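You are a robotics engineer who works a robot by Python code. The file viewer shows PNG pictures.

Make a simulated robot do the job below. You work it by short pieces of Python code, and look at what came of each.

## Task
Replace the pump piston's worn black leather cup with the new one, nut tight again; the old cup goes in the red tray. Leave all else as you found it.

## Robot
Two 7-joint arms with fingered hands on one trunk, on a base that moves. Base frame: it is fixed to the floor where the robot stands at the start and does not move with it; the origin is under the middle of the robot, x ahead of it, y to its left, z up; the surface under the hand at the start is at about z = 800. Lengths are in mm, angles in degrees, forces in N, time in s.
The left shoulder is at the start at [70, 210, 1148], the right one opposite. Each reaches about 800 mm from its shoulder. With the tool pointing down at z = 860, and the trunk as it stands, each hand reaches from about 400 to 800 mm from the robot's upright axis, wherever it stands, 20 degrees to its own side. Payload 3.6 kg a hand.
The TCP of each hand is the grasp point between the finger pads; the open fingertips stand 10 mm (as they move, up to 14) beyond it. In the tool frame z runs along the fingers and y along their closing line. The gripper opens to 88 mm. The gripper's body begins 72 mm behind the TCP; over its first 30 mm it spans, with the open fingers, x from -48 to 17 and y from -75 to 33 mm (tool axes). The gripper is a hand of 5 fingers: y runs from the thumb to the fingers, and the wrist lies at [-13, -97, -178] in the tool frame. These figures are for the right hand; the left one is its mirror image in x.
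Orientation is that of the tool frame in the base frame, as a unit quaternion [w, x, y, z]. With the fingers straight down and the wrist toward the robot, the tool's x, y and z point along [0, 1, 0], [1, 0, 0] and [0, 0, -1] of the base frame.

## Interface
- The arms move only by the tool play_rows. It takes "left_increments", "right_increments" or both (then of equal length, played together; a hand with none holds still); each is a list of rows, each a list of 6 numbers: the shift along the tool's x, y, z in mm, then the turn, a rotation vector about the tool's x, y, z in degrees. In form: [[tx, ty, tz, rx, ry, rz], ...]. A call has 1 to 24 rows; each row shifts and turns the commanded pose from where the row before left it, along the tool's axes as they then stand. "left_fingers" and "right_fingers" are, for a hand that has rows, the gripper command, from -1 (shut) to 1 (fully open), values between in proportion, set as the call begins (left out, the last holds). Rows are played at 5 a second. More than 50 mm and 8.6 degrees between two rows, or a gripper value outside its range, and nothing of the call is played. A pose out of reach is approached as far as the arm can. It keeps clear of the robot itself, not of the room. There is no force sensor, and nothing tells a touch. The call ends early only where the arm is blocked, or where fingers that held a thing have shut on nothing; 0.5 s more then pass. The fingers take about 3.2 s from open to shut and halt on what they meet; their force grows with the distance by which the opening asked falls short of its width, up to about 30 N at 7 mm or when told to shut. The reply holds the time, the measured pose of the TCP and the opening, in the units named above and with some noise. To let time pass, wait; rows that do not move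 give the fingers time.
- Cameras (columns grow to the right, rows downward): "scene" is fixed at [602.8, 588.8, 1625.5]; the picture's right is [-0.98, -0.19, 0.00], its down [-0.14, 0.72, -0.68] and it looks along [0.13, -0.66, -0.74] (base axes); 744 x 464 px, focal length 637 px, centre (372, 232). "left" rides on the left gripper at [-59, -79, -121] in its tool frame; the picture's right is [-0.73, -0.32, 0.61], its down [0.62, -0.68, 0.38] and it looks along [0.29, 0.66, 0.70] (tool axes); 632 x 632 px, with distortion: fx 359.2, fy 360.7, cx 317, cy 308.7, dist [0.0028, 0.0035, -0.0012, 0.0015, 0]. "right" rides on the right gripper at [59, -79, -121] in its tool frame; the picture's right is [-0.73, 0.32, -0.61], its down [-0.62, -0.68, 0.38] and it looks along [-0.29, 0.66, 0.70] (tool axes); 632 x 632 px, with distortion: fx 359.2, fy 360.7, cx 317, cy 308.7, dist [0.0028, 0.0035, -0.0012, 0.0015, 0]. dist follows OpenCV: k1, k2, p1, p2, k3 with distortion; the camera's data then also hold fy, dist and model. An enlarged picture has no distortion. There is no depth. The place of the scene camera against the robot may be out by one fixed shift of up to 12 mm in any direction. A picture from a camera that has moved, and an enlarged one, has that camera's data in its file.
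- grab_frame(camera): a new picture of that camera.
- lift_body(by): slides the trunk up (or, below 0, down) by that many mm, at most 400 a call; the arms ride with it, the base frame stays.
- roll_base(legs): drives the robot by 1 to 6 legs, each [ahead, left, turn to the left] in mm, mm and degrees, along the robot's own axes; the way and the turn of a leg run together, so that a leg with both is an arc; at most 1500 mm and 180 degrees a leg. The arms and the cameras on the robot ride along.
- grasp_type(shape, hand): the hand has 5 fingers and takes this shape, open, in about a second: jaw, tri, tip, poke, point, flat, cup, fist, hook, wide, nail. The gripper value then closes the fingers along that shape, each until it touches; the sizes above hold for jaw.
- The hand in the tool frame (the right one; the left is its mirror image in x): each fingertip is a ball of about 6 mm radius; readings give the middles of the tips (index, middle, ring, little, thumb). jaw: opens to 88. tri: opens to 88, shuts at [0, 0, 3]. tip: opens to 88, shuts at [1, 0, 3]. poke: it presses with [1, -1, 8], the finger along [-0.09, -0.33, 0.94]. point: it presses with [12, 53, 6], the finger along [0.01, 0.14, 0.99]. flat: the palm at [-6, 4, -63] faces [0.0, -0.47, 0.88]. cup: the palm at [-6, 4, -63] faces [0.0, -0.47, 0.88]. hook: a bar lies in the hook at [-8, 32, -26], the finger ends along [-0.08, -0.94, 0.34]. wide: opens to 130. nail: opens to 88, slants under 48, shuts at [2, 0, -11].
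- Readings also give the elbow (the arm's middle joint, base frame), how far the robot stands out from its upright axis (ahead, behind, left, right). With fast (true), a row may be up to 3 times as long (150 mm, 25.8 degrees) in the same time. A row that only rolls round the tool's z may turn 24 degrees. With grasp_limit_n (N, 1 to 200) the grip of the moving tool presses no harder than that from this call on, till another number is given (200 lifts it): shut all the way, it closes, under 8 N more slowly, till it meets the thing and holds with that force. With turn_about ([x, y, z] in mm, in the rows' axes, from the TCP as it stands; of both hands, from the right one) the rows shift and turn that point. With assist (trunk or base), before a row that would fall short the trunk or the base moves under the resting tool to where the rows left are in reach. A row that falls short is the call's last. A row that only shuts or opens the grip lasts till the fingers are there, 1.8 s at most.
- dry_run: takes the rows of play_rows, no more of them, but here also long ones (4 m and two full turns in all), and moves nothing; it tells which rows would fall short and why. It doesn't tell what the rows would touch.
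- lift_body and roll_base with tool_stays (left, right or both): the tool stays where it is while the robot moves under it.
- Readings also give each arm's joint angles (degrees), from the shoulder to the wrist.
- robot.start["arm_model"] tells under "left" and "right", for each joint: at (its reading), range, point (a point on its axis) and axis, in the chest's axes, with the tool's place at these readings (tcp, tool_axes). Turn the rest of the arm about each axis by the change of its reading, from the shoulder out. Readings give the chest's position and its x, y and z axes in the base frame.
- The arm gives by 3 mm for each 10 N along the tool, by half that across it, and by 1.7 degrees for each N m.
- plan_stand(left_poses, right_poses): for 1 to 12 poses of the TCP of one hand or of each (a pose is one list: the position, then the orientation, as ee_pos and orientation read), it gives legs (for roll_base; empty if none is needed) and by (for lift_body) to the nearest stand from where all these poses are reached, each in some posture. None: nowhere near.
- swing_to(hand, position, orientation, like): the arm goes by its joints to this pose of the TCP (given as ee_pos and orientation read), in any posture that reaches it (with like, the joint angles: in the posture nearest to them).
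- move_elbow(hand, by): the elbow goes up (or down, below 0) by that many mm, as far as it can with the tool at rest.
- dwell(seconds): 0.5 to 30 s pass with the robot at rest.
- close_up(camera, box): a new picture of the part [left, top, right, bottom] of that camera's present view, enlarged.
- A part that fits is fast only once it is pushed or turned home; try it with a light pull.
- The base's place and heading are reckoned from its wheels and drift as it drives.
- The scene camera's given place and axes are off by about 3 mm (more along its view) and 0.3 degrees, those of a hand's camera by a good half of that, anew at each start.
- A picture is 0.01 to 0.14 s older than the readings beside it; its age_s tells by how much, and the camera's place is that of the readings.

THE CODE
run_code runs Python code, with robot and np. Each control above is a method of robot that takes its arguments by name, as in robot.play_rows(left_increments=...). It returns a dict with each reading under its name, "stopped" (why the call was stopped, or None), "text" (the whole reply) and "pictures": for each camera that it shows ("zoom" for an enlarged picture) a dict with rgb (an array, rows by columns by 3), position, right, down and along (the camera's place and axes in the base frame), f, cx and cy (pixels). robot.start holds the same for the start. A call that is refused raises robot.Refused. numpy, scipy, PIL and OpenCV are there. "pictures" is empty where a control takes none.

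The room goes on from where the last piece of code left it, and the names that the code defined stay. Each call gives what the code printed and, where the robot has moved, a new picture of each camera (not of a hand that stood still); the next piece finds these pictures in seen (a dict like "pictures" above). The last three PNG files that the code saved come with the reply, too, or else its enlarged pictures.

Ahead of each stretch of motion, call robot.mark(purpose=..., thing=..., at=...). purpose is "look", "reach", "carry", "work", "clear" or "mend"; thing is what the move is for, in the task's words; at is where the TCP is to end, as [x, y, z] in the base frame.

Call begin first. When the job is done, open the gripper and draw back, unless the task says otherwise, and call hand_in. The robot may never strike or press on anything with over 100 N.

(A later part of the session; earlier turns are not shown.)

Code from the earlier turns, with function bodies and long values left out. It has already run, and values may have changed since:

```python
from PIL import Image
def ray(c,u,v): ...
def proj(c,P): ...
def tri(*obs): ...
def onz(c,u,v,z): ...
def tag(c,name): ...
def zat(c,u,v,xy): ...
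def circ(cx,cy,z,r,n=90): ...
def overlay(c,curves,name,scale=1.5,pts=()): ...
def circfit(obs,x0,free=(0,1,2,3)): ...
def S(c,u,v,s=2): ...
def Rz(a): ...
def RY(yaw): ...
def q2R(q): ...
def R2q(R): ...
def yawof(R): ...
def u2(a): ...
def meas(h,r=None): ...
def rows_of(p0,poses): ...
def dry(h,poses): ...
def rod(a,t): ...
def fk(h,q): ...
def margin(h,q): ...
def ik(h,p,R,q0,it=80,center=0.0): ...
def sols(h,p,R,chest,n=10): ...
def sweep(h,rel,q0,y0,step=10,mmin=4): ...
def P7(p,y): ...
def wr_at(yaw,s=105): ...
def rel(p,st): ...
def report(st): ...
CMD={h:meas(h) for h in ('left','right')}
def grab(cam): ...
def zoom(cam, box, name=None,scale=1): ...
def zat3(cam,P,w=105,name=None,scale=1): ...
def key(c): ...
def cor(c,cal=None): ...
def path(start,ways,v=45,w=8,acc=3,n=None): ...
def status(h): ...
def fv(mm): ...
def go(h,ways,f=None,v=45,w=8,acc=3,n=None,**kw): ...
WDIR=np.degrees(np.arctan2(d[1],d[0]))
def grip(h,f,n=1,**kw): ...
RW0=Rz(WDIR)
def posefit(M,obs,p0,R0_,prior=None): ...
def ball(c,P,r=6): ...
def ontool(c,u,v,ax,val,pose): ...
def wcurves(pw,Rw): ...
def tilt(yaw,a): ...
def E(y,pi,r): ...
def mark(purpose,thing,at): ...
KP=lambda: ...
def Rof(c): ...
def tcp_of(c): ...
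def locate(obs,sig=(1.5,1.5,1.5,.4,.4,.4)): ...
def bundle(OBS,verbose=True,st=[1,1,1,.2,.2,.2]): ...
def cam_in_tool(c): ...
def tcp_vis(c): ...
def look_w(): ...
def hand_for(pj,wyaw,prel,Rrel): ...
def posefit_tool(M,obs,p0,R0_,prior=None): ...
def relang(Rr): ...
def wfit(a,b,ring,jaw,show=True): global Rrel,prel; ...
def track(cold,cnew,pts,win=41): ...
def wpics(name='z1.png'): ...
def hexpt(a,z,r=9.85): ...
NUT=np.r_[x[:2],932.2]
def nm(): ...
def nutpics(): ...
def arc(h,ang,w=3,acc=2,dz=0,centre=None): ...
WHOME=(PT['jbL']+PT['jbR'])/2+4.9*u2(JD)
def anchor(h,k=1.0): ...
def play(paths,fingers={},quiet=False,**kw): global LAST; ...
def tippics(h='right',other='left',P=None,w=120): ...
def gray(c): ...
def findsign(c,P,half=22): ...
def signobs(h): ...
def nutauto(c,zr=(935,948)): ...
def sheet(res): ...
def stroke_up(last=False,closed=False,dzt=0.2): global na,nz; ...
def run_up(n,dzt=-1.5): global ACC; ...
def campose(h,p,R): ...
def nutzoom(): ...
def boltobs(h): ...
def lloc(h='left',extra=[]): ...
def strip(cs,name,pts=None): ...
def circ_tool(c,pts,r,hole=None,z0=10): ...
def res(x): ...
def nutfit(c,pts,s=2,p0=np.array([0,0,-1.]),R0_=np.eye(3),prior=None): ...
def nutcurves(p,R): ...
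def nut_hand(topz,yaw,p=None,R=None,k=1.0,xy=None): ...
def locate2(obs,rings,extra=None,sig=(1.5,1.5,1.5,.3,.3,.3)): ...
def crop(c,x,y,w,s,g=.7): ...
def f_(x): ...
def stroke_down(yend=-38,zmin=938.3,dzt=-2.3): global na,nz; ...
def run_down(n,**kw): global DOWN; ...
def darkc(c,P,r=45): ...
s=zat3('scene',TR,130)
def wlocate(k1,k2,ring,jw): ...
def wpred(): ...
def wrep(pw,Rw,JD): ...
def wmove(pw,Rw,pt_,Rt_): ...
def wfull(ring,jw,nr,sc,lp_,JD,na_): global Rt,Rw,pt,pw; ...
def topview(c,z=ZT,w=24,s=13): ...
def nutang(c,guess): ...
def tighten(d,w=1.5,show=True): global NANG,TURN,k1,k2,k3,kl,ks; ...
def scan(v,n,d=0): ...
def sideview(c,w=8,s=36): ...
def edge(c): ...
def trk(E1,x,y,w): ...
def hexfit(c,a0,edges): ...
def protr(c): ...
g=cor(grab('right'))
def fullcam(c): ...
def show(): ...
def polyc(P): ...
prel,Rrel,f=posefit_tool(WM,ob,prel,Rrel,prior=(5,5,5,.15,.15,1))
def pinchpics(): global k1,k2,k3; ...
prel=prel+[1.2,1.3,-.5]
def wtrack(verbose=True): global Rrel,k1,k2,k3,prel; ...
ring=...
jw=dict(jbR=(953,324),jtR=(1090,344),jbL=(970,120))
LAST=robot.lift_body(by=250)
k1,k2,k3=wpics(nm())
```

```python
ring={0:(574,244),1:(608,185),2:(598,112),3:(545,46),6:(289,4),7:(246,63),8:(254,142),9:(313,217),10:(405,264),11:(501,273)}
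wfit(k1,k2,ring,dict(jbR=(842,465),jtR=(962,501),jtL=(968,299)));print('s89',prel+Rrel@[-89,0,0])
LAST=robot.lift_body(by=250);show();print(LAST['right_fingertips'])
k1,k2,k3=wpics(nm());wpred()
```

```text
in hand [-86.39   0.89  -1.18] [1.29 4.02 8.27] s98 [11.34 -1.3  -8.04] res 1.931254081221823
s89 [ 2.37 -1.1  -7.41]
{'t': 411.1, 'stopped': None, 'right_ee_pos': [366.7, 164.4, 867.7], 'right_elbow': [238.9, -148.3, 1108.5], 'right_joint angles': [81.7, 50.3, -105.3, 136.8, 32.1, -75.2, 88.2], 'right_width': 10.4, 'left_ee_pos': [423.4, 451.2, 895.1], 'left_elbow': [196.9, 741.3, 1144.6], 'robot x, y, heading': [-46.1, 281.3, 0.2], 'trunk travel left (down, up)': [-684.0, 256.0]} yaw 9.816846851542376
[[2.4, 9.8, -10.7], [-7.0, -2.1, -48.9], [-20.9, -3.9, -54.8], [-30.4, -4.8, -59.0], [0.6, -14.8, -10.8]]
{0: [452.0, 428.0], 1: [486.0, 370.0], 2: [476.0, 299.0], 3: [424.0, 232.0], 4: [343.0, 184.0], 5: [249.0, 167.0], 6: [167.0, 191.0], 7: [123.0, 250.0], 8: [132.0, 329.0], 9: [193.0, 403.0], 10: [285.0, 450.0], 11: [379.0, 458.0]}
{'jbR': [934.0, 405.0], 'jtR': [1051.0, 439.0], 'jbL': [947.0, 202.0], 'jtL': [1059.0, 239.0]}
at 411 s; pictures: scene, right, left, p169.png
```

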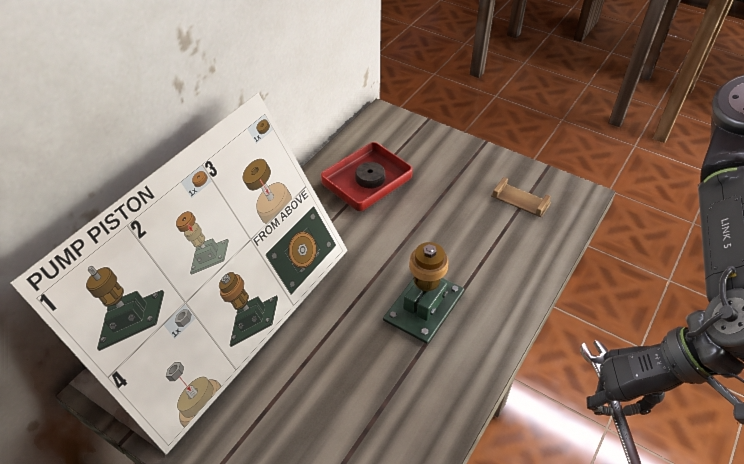

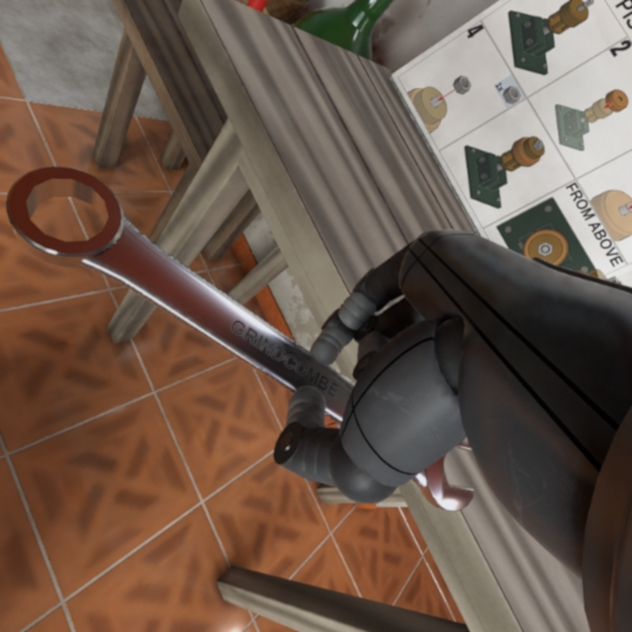

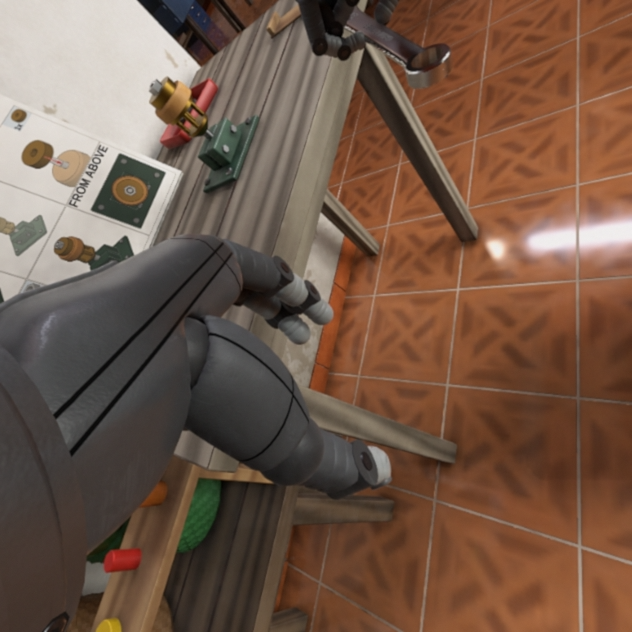

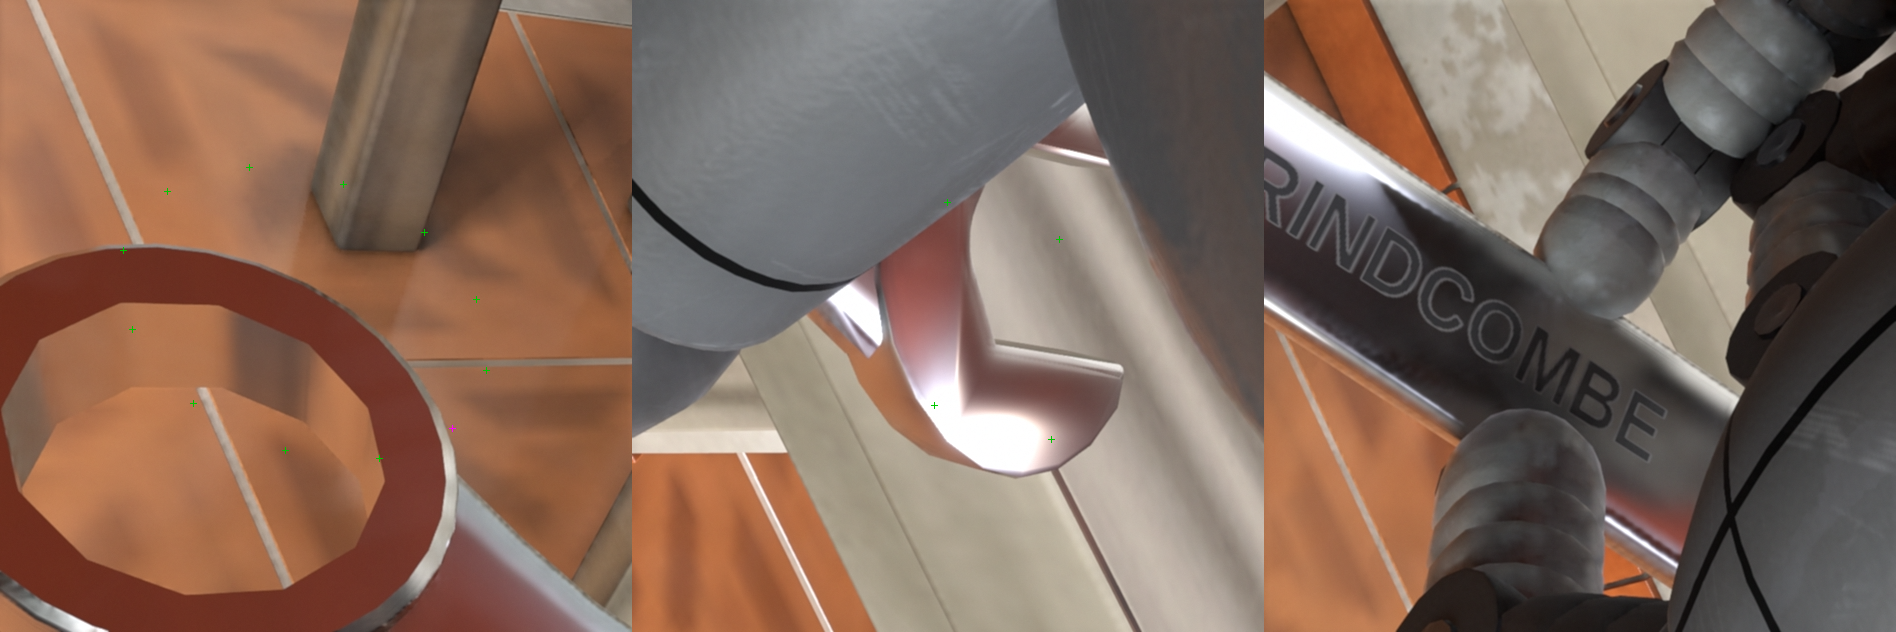

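```python
LAST=robot.roll_base(legs=[[145,-282,0]]);show();print(LAST['right_fingertips'])
for h in ('left','right'):CMD[h]=meas(h)
Rrel=RY(90).T@E(4,.5,12);prel=np.array([2,-2,-7.8])-Rrel@[-89,0,0]
k1,k2,k3=wpics(nm());wpred()
```

```text
{'t': 413.6, 'stopped': None, 'right_ee_pos': [516.1, -120.8, 868.2], 'right_elbow': [388.6, -434.8, 1112.2], 'right_joint angles': [81.7, 50.4, -105.2, 136.7, 32.4, -75.0, 88.1], 'right_width': 10.4, 'left_ee_pos': [573.7, 165.2, 896.2], 'left_elbow': [345.9, 455.5, 1146.6], 'robot x, y, heading': [106.3, -4.8, 0.4], 'trunk travel left (down, up)': [-685.0, 255.0]} yaw 9.816429944558216
[[2.4, 9.8, -10.7], [-7.0, -2.1, -48.9], [-20.9, -3.9, -54.8], [-30.4, -4.8, -59.0], [0.6, -14.8, -10.8]]
{0: [463.0, 417.0], 1: [494.0, 354.0], 2: [479.0, 282.0], 3: [422.0, 218.0], 4: [336.0, 177.0], 5: [239.0, 171.0], 6: [158.0, 205.0], 7: [118.0, 271.0], 8: [133.0, 351.0], 9: [198.0, 420.0], 10: [294.0, 458.0], 11: [391.0, 456.0]}
{'jbR': [934.0, 403.0], 'jtR': [1062.0, 429.0], 'jbL': [945.0, 198.0], 'jtL': [1068.0, 228.0]}
at 414 s; pictures: scene, right, left, p170.png
```

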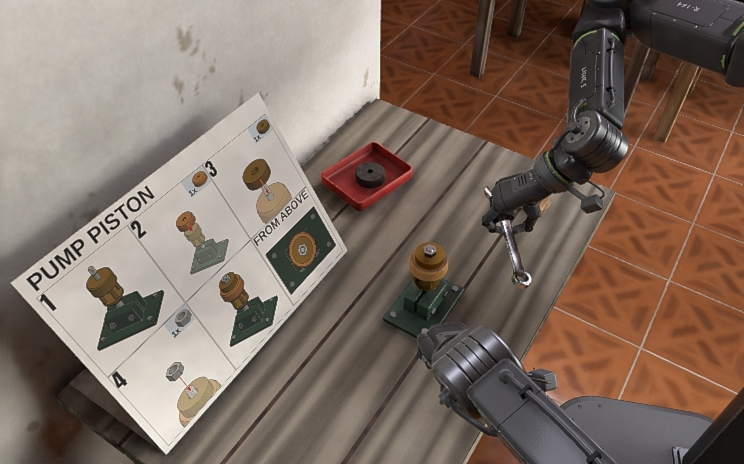

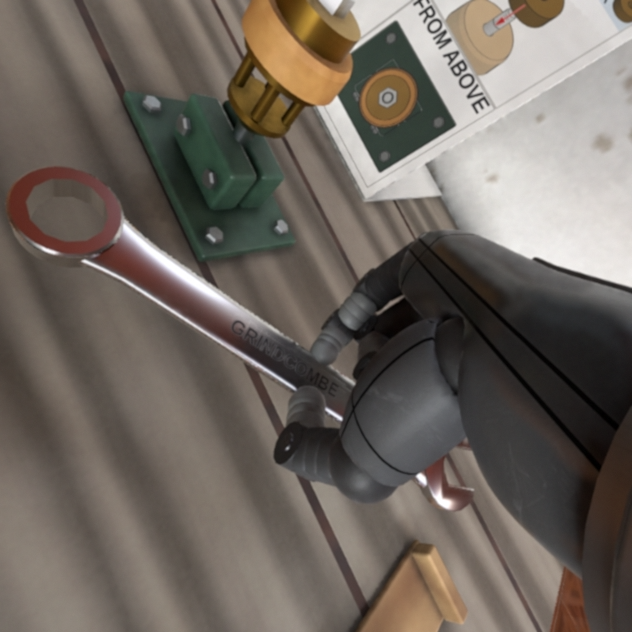

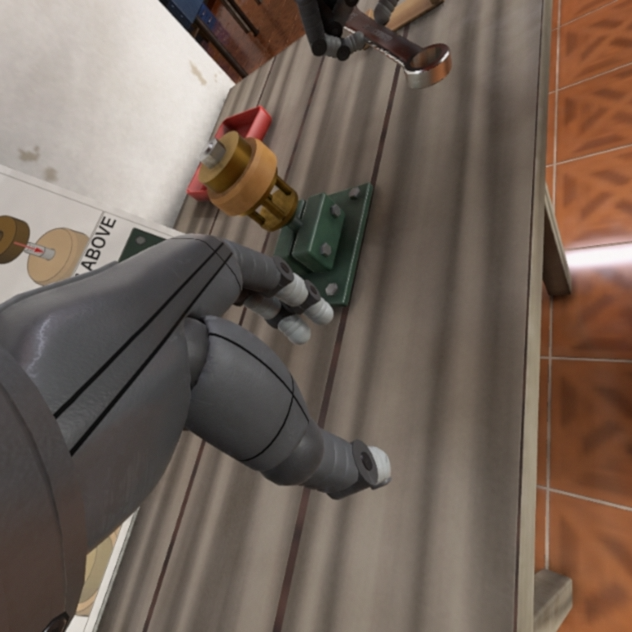

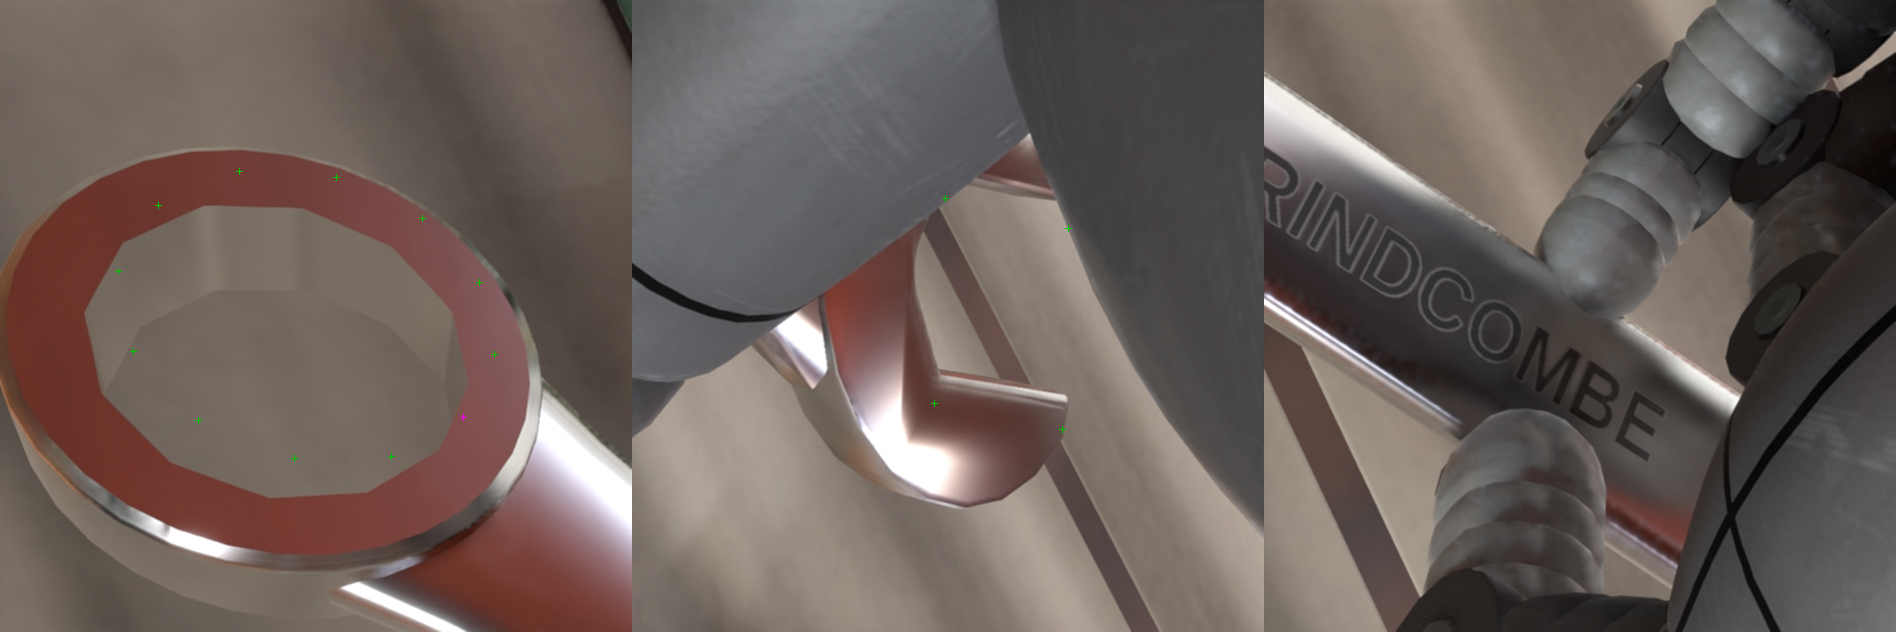

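```python
ring={0:(440,450),1:(469,382),2:(452,307),3:(392,245),4:(302,208),5:(204,205),6:(123,242),7:(85,312),8:(103,394),9:(171,462),10:(269,498),11:(368,492)}
wfit(k1,k2,ring,dict(jbR=(939,372),jtR=(1067,397)));print('s89',prel+Rrel@[-89,0,0])
ob=signobs('right');print([o[0] for o in ob])
if len(ob)>=3:
    g=grab('right');locate(ob+[('bNR',g,215,235),('bNL',g,152,102),('bFR',g,282,227)],sig=(4,4,1,.15,.15,.4));pt,Rt=tcp_vis(g);print(pt,CMD['right'][0],yawof(Rt))
    assert np.linalg.norm(pt-CMD['right'][0])<15
    CMD['right']=(pt,Rz(yawof(Rt)-yawof(CMD['right'][1]))@CMD['right'][1])
G89=WHOME+RW0@[-89,0,0];HY=WDIR+90-relang(Rrel)[0]+1
PH=G89-RY(HY)@(prel+Rrel@[-89,0,0]);print(PH,HY)
mark('mend','wrench',PH)
go('right',[(PH+[3,15,50],RY(HY)),(PH+[0,0,24],RY(HY))],v=12,w=4,acc=4)
k1,k2,k3=wpics(nm());wpred()
s=zat3('scene',G89,130);overlay(cor(s),wcurves(WHOME+[0,0,24],RW0),nm(),2)
```

```text
in hand [-86.78   7.01  -7.37] [ 5.68  0.16 13.39] s98 [10.74 -2.69 -7.64] res 2.103811398480275
s89 [ 1.78 -1.8  -7.62]
['sC', 'sTL', 'sBR', 'sBL', 'sTR']
station [-23.    -4.61  15.54  -6.17   2.17   1.29] res [  46.48  -29.23   76.38  -26.86   19.79  -37.03 -175.05  118.19   20.33   -3.51    9.45  -24.9    22.9   -23.31    3.84  -18.9 ]
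[ 494.38 -129.26  886.84] [ 516.1 -120.8  868.2] 11.022747631867688
Traceback (most recent call last):
  File "code163", line 6, in <module>
    assert np.linalg.norm(pt-CMD['right'][0])<15
           ^^^^^^^^^^^^^^^^^^^^^^^^^^^^^^^^^^^^^
AssertionError
at 414 s; pictures: 1462_zoom.png, 1464_zoom.png, 1466_zoom.png
```

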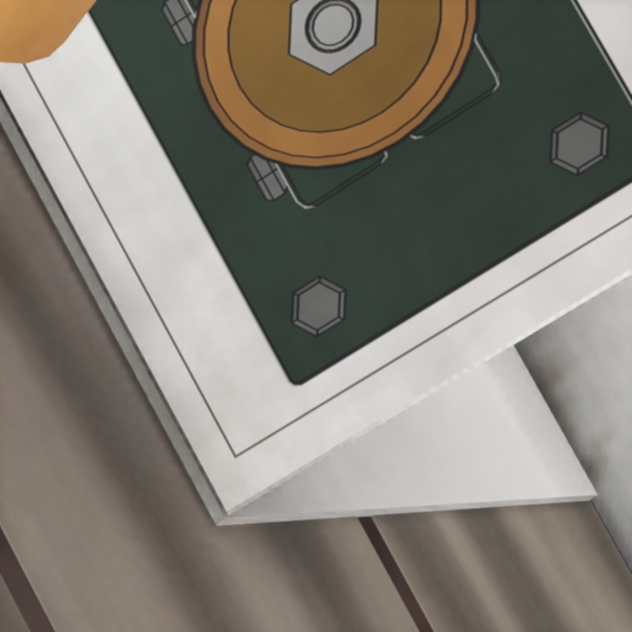

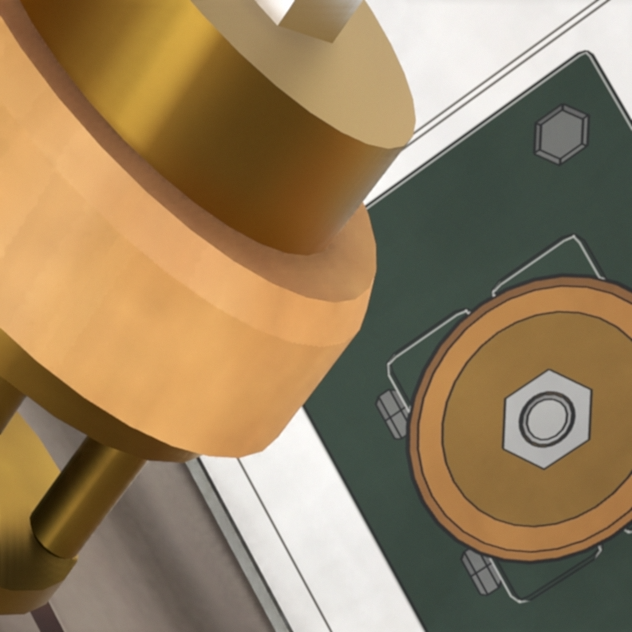

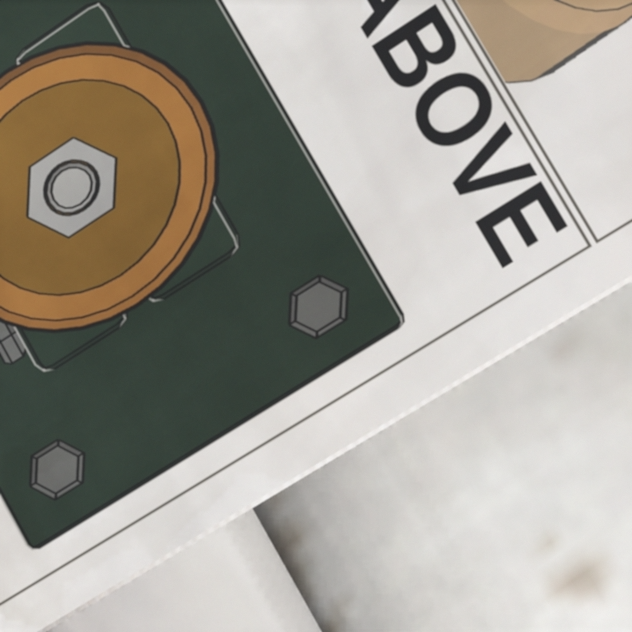

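```python
locate([o for o in ob if o[0]!='sBL']+[('bNR',g,215,235),('bNL',g,152,102),('bFR',g,282,227)],sig=(4,4,1,.15,.15,.4));pt,Rt=tcp_vis(g);print(pt,CMD['right'][0],yawof(Rt))
assert np.linalg.norm(pt-CMD['right'][0])<10
CMD['right']=(pt,Rz(yawof(Rt)-yawof(CMD['right'][1]))@CMD['right'][1])
G89=WHOME+RW0@[-89,0,0];HY=WDIR+90-relang(Rrel)[0]+1
PH=G89-RY(HY)@(prel+Rrel@[-89,0,0]);print(PH,HY)
mark('mend','wrench',PH)
go('right',[(PH+[3,15,50],RY(HY)),(PH+[0,0,24],RY(HY))],v=12,w=4,acc=4)
k1,k2,k3=wpics(nm());wpred()
s=zat3('scene',G89,130);overlay(cor(s),wcurves(WHOME+[0,0,24],RW0),nm(),2)
```

```text
station [-1.86 -1.19 -0.37 -0.07  0.05  0.03] res [-0.85  0.37 -0.46 -0.29  0.77 -0.03  0.52  0.22 -0.31 -0.87  0.09  0.86 -0.09 -0.53]
[ 515.69 -123.77  868.27] [ 516.1 -120.8  868.2] 9.90321660942895
[ 489.81 -276.54  813.88] 63.45296222566253
right t 417.6 pos [ 492.4 -273.1  839.4] yaw 63.18 err [2.59 3.44 1.52] [ 0.05  0.22 -0.28] w 10.3 q [  90.   83. -116.  121.   99.  -35.  -38.] stop None
{0: [467.0, 416.0], 1: [497.0, 350.0], 2: [479.0, 276.0], 3: [419.0, 212.0], 4: [330.0, 173.0], 5: [232.0, 172.0], 6: [151.0, 210.0], 7: [113.0, 279.0], 8: [131.0, 361.0], 9: [200.0, 430.0], 10: [298.0, 465.0], 11: [396.0, 459.0]}
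{'jbR': [934.0, 404.0], 'jtR': [1061.0, 426.0], 'jbL': [945.0, 203.0], 'jtL': [1069.0, 227.0]}
at 418 s; pictures: scene, right, p171.png, p172.png
```

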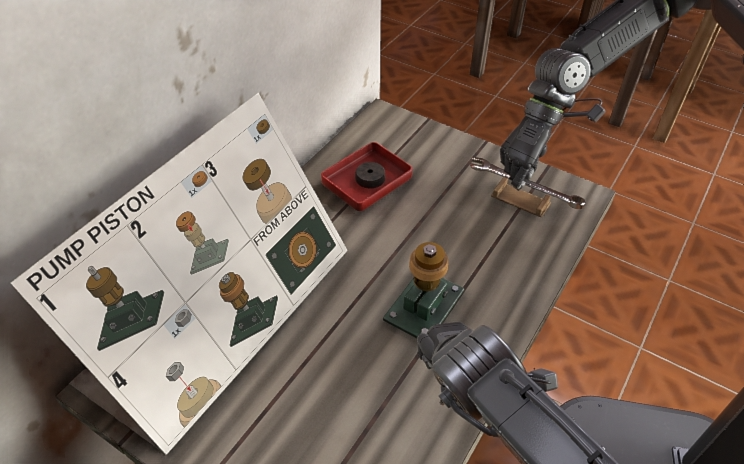

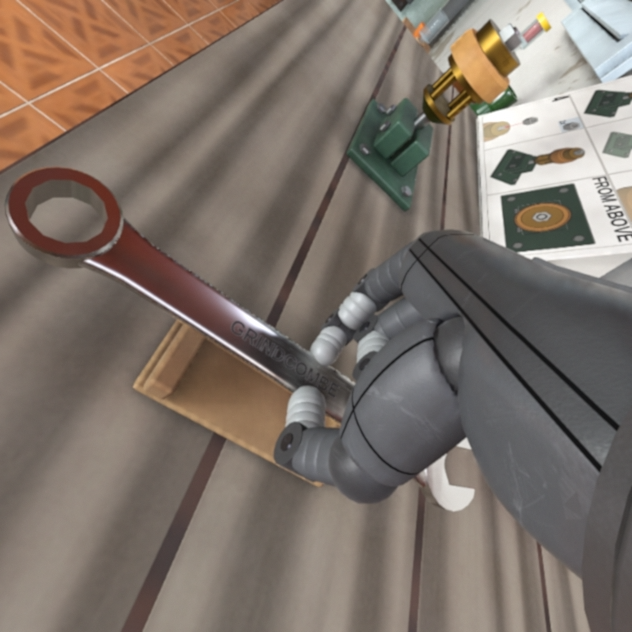

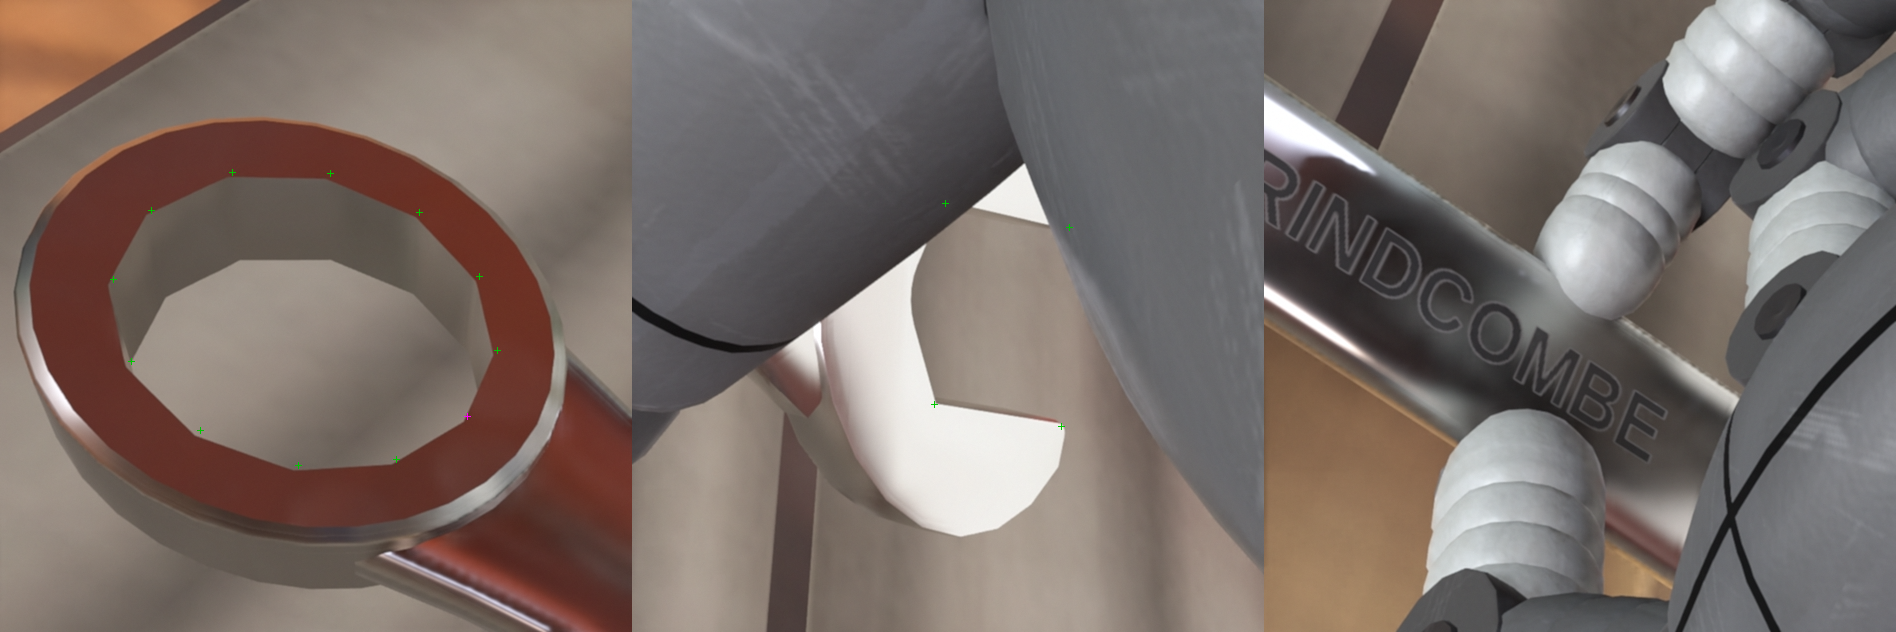

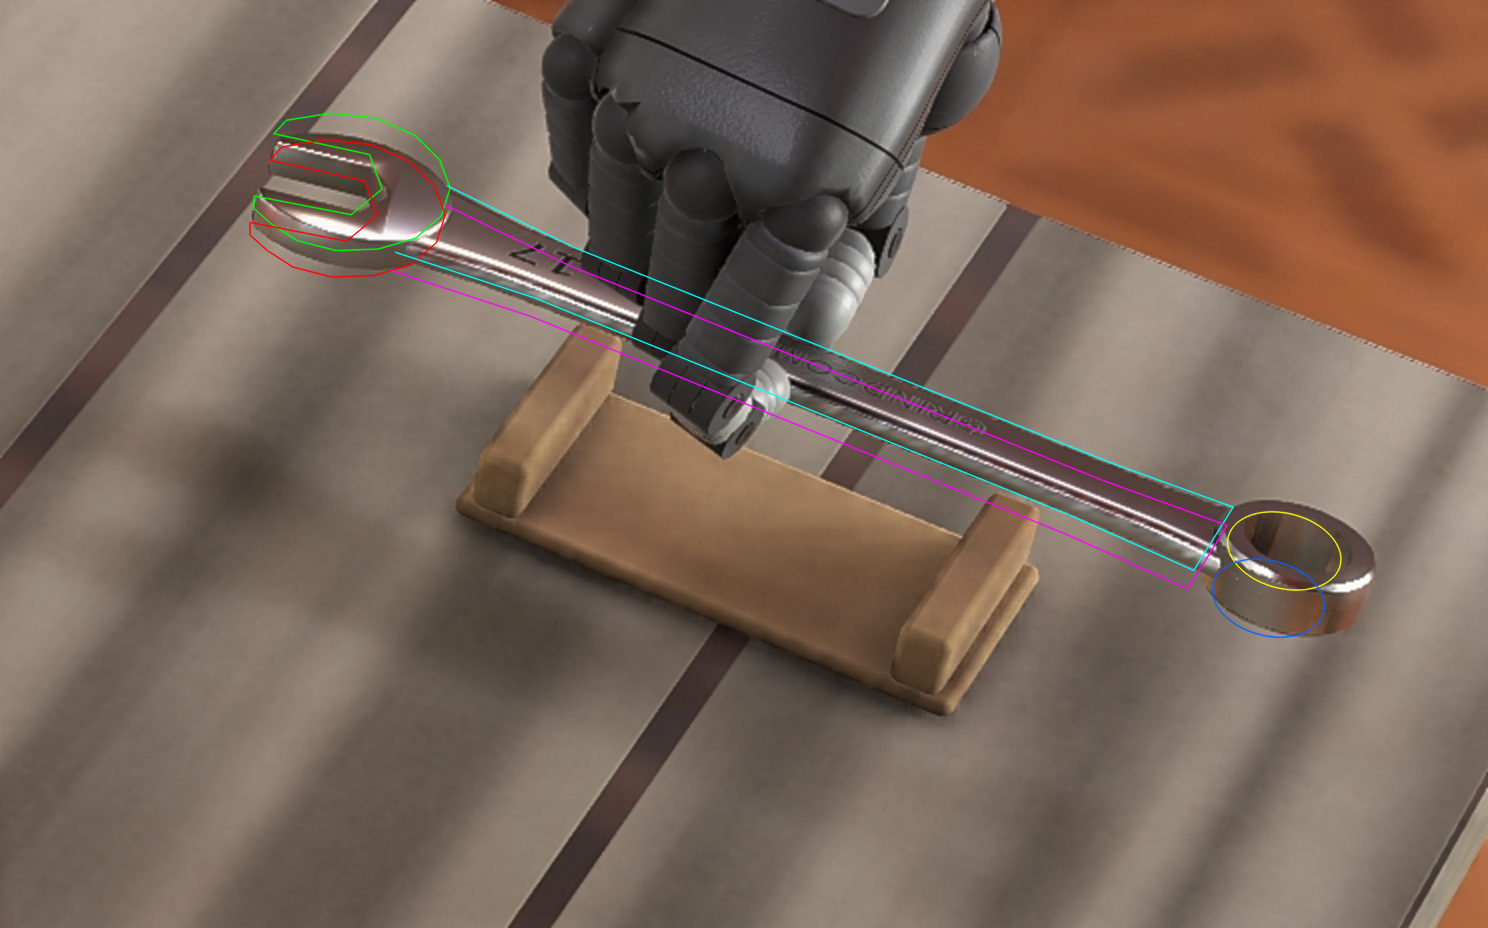

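```python
p,R=CMD['right'];go('right',[(p+[1,0,-23.8],R)],v=4,acc=3);print(LAST['right_fingertips'])
k1,k2,k3=wpics(nm())
s=zat3('scene',G89,130);overlay(cor(s),wcurves(WHOME,RW0),nm(),2)
```

```text
right t 419.7 pos [ 490.7 -274.3  814.6] yaw 63.18 err [-0.11  2.24  0.52] [ 0.05  0.22 -0.28] w 10.5 q [  91.   81. -122.  119.  100.  -30.  -40.] stop None
[[3.0, 9.0, -10.1], [-7.0, -2.1, -48.9], [-20.9, -3.9, -54.8], [-30.4, -4.8, -59.0], [1.9, -14.9, -10.9]]
at 420 s; pictures: scene, right, p173.png, p174.png
```

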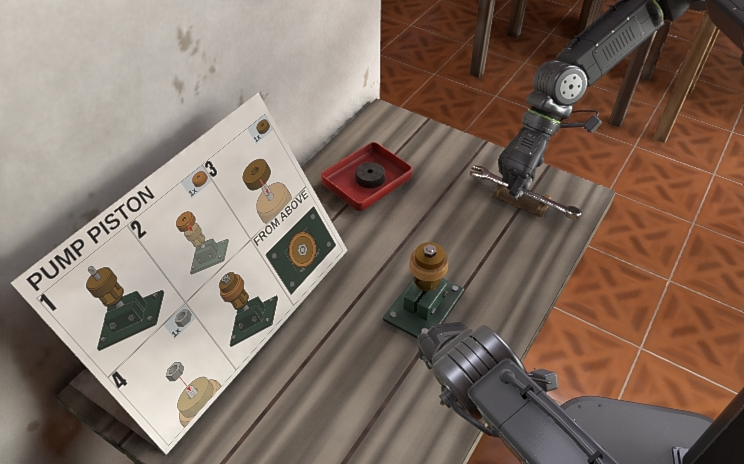

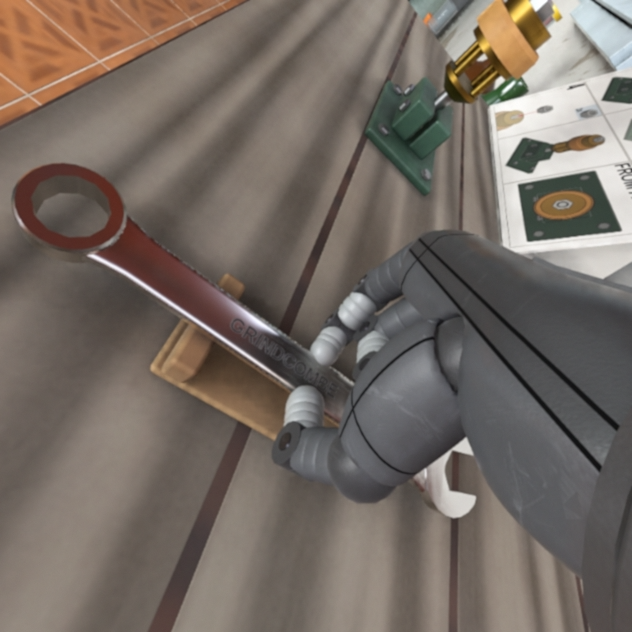

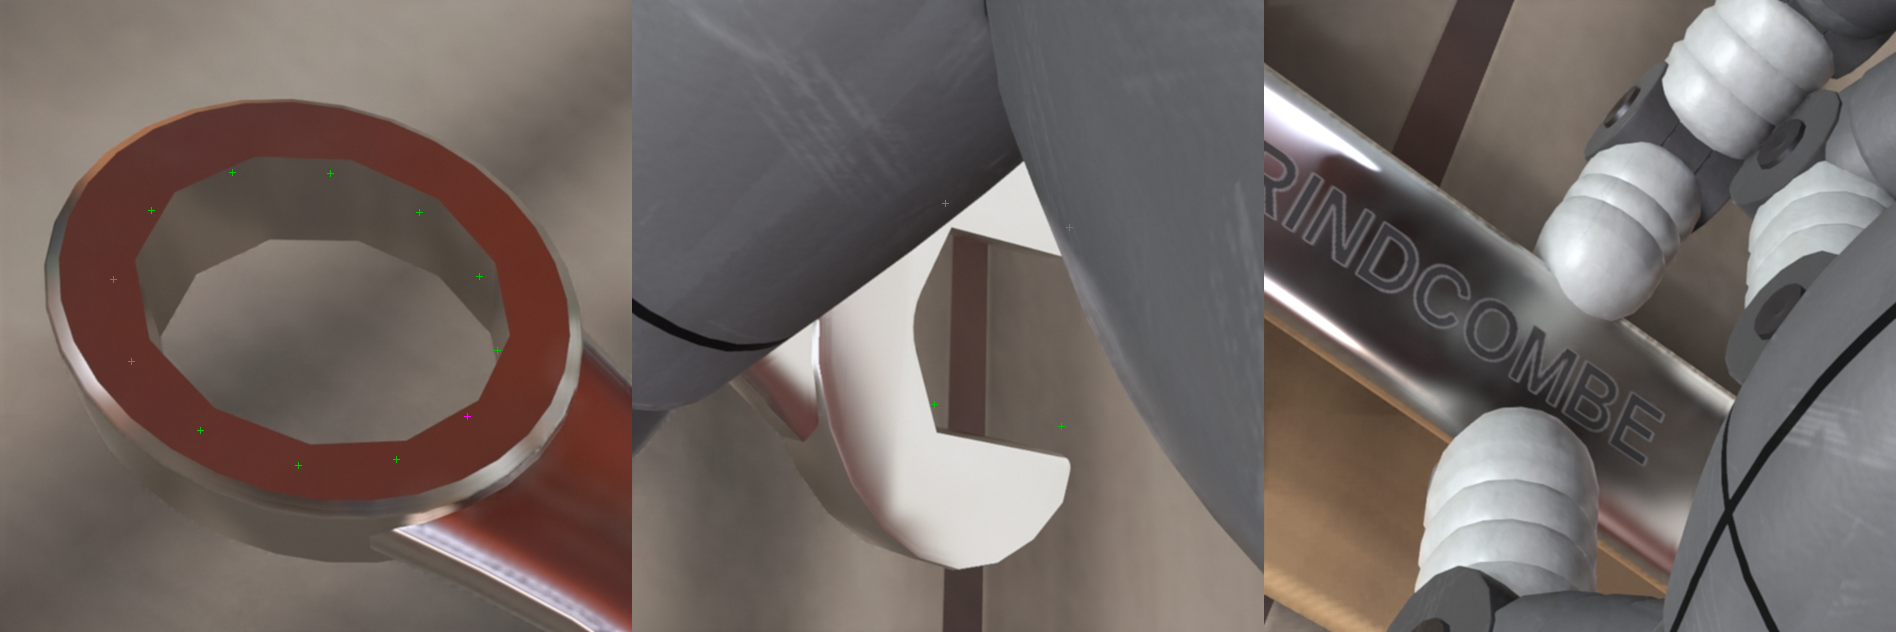

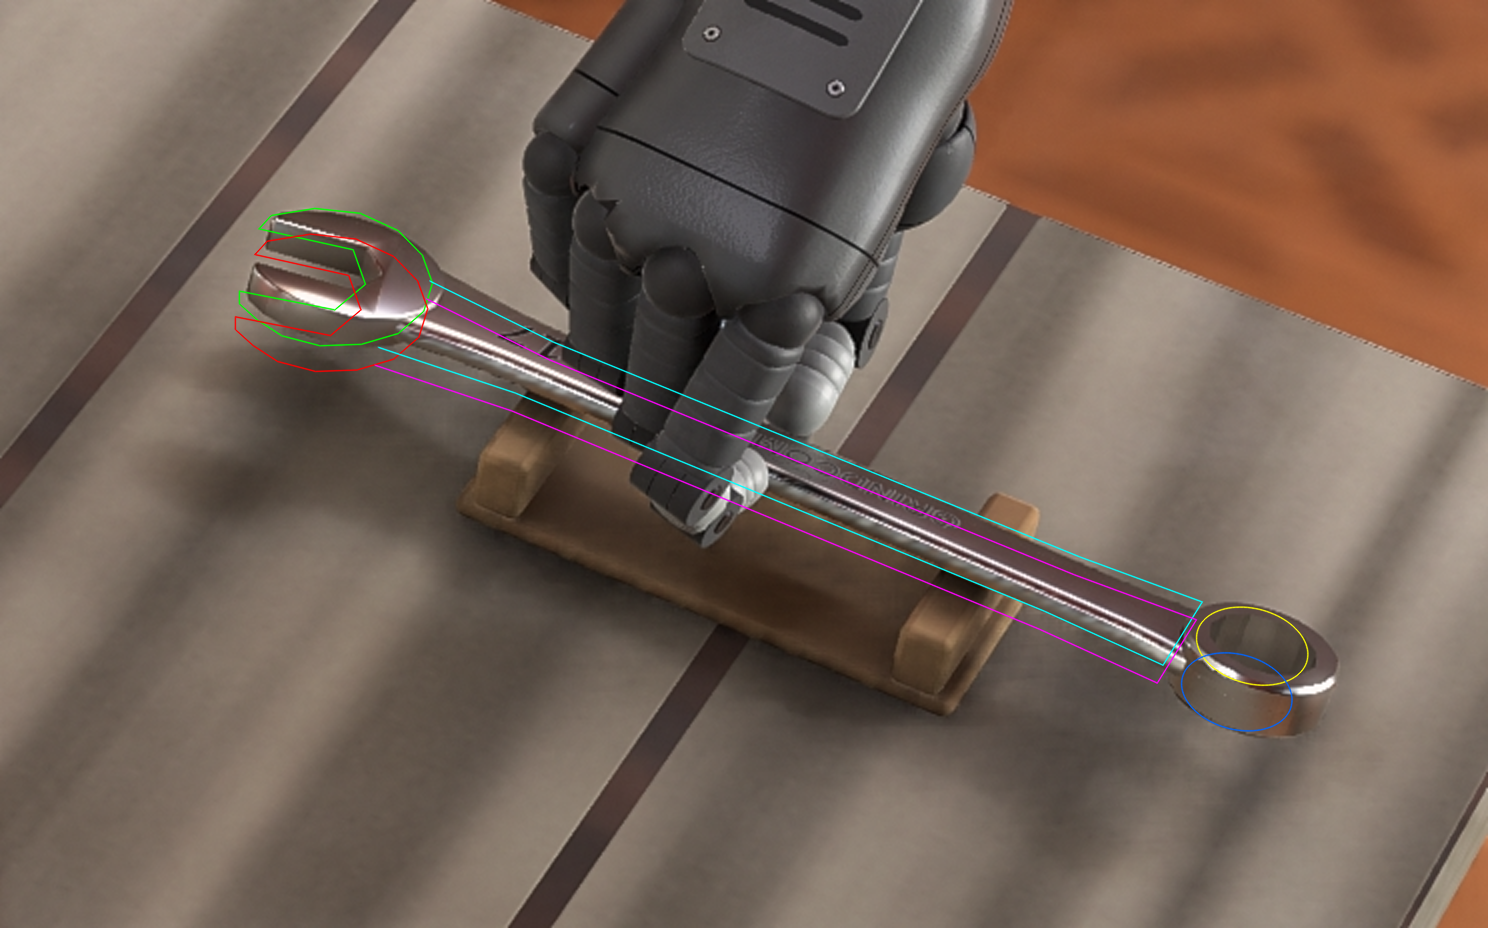

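```python
mark('clear','wrench',[480,-290,950])
grip('right',fv(34))
s=zat3('scene',G89,130);overlay(cor(s),wcurves(WHOME,RW0),nm(),2)
p,R=CMD['right'];pl,Rl=CMD['left']
rp=path(CMD['right'],[(p+[0,0,80],R),(np.array([480,-290,950.]),R)],v=22,acc=3)
lp=path(CMD['left'],[(np.array([540,250,960.]),Rl)],v=18,acc=3,n=len(rp))
print(dry('right',rp),dry('left',lp))
```

```text
right t 421.3 pos [ 491.7 -272.1  815. ] yaw 63.18 err [0.89 4.44 0.92] [ 0.05  0.22 -0.28] w 33.8 q [  91.   81. -122.  118.  100.  -30.  -40.] stop None
[[1.2, 22.6, -9.9], [-6.8, -2.3, -39.9], [-21.0, -6.1, -47.5], [-30.1, -6.8, -51.8], [0.7, -23.9, -10.8]]
every row is in reach
right fingertips at the last pose, as now bent (base frame): [[490.0, -264.0, 960.0], [485.0, -291.0, 990.0], [497.0, -299.0, 998.0], [504.0, -305.0, 1002.0], [469.0, -306.0, 961.0]] every row is in reach
left fingertips at the last pose, as now bent (base frame): [[544.0, 213.0, 956.0], [559.0, 218.0, 956.0], [558.0, 262.0, 1006.0], [567.0, 266.0, 1012.0], [528.0, 285.0, 957.0]]
at 421 s; pictures: scene, right, p175.png
```

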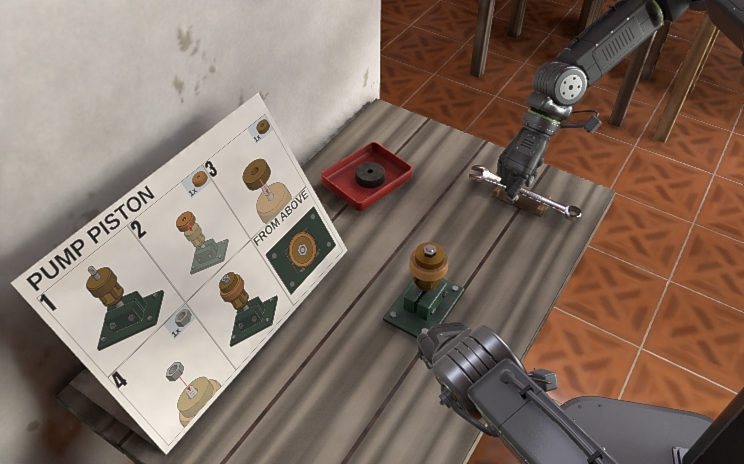

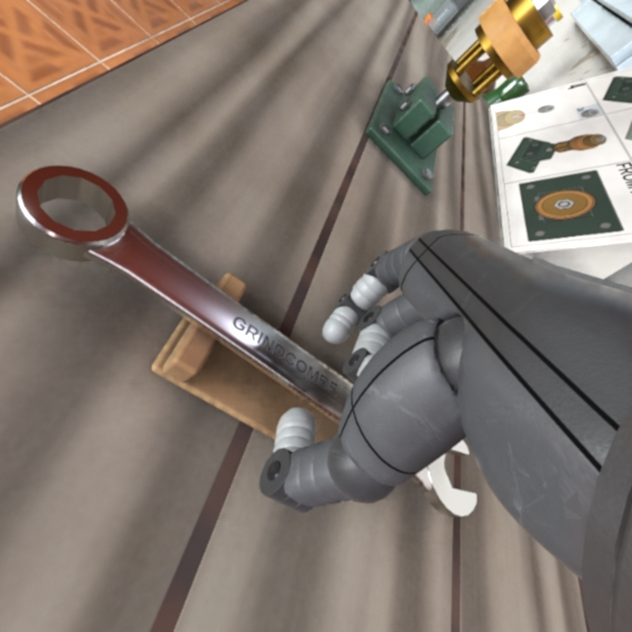

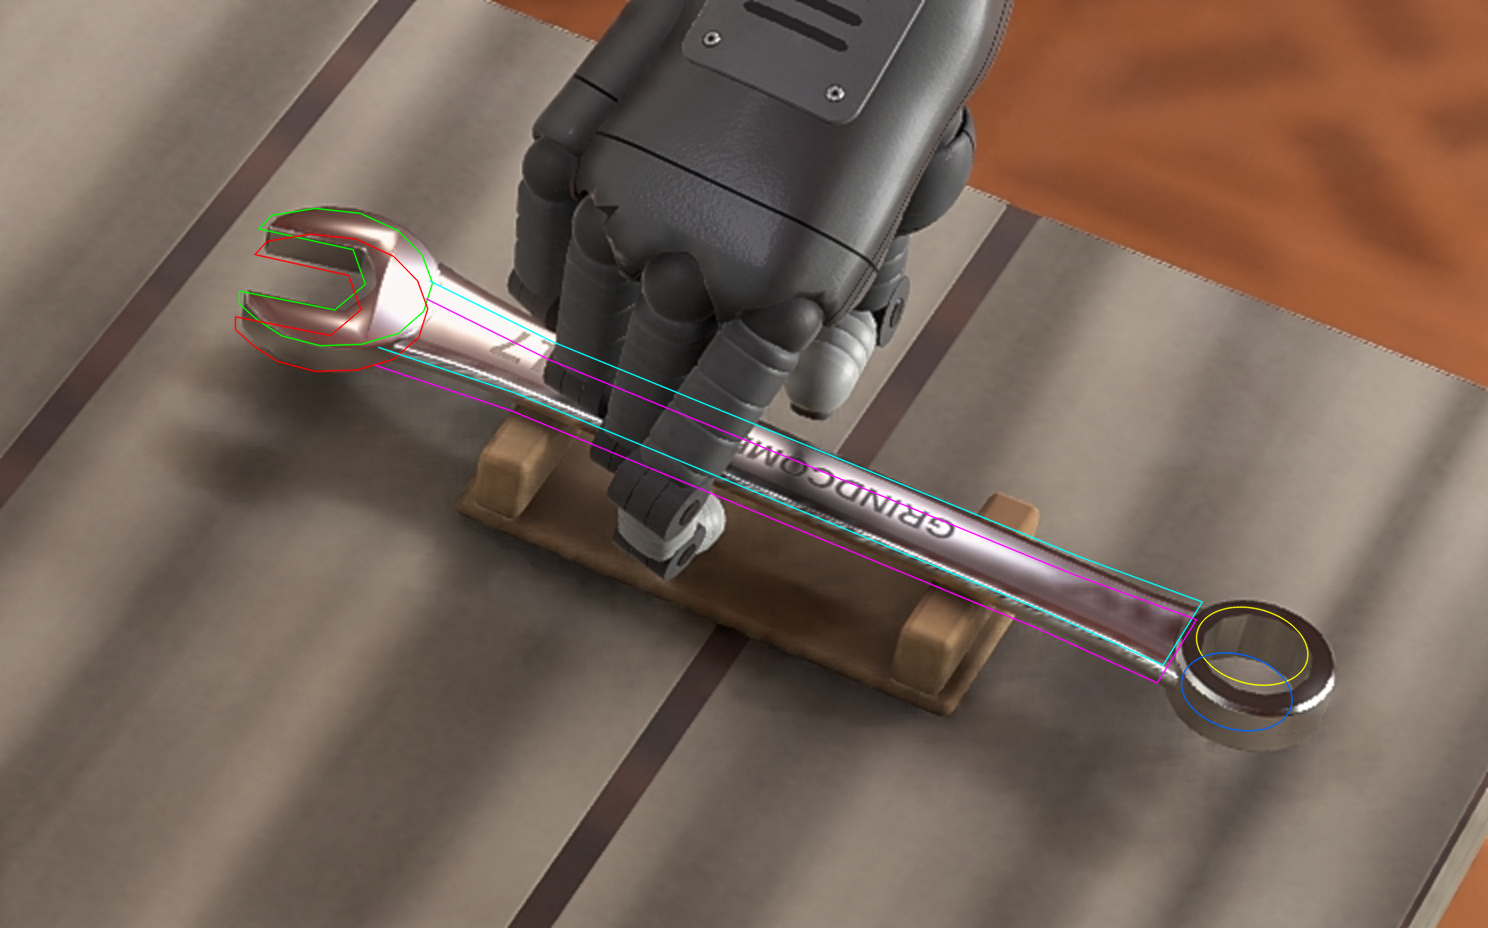

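```python
play({'right':rp,'left':lp},{'right':1,'left':1})
ks=zat3('scene',NUT,105);a0=nutang(ks,-12.3);print('nut angle',a0,nutauto(ks,(934.5,937)))
strip([zat3('right',NUT+[0,0,-20],105),zat3('left',NUT+[0,0,-20],120),zat3('scene',NUT,105)],nm())
s0=robot.start['pictures']['scene']['rgb'];s1=grab('scene')['rgb']
Image.fromarray(np.hstack([s0,s1])).resize((1860,580)).save(nm())
overlay(zoom('scene',[300,120,620,350]),[],nm(),2)
```

```text
right t 423.6 pos [ 480.1 -285.4  947.7] yaw 63.18 err [ 0.1  4.6 -2.3] [ 0.05  0.22 -0.28] w 80.2 q [ 102.   92. -106.  127.  107.  -55.  -34.] stop None
left t 423.6 pos [538.6 251.1 958.8] yaw -71.58 err [-1.4  1.1 -1.2] [ 0.02 -0.11 -0.  ] w 80.0 q [  96.   77. -100.  114.  114.  -57.  -43.] stop None
nut angle (np.float32(60.61677), np.float64(-11.55), -0.15, 0) (935.7, 49.0, 81.0)
at 430 s; pictures: scene, right, left, p176.png, p177.png, p178.png
```

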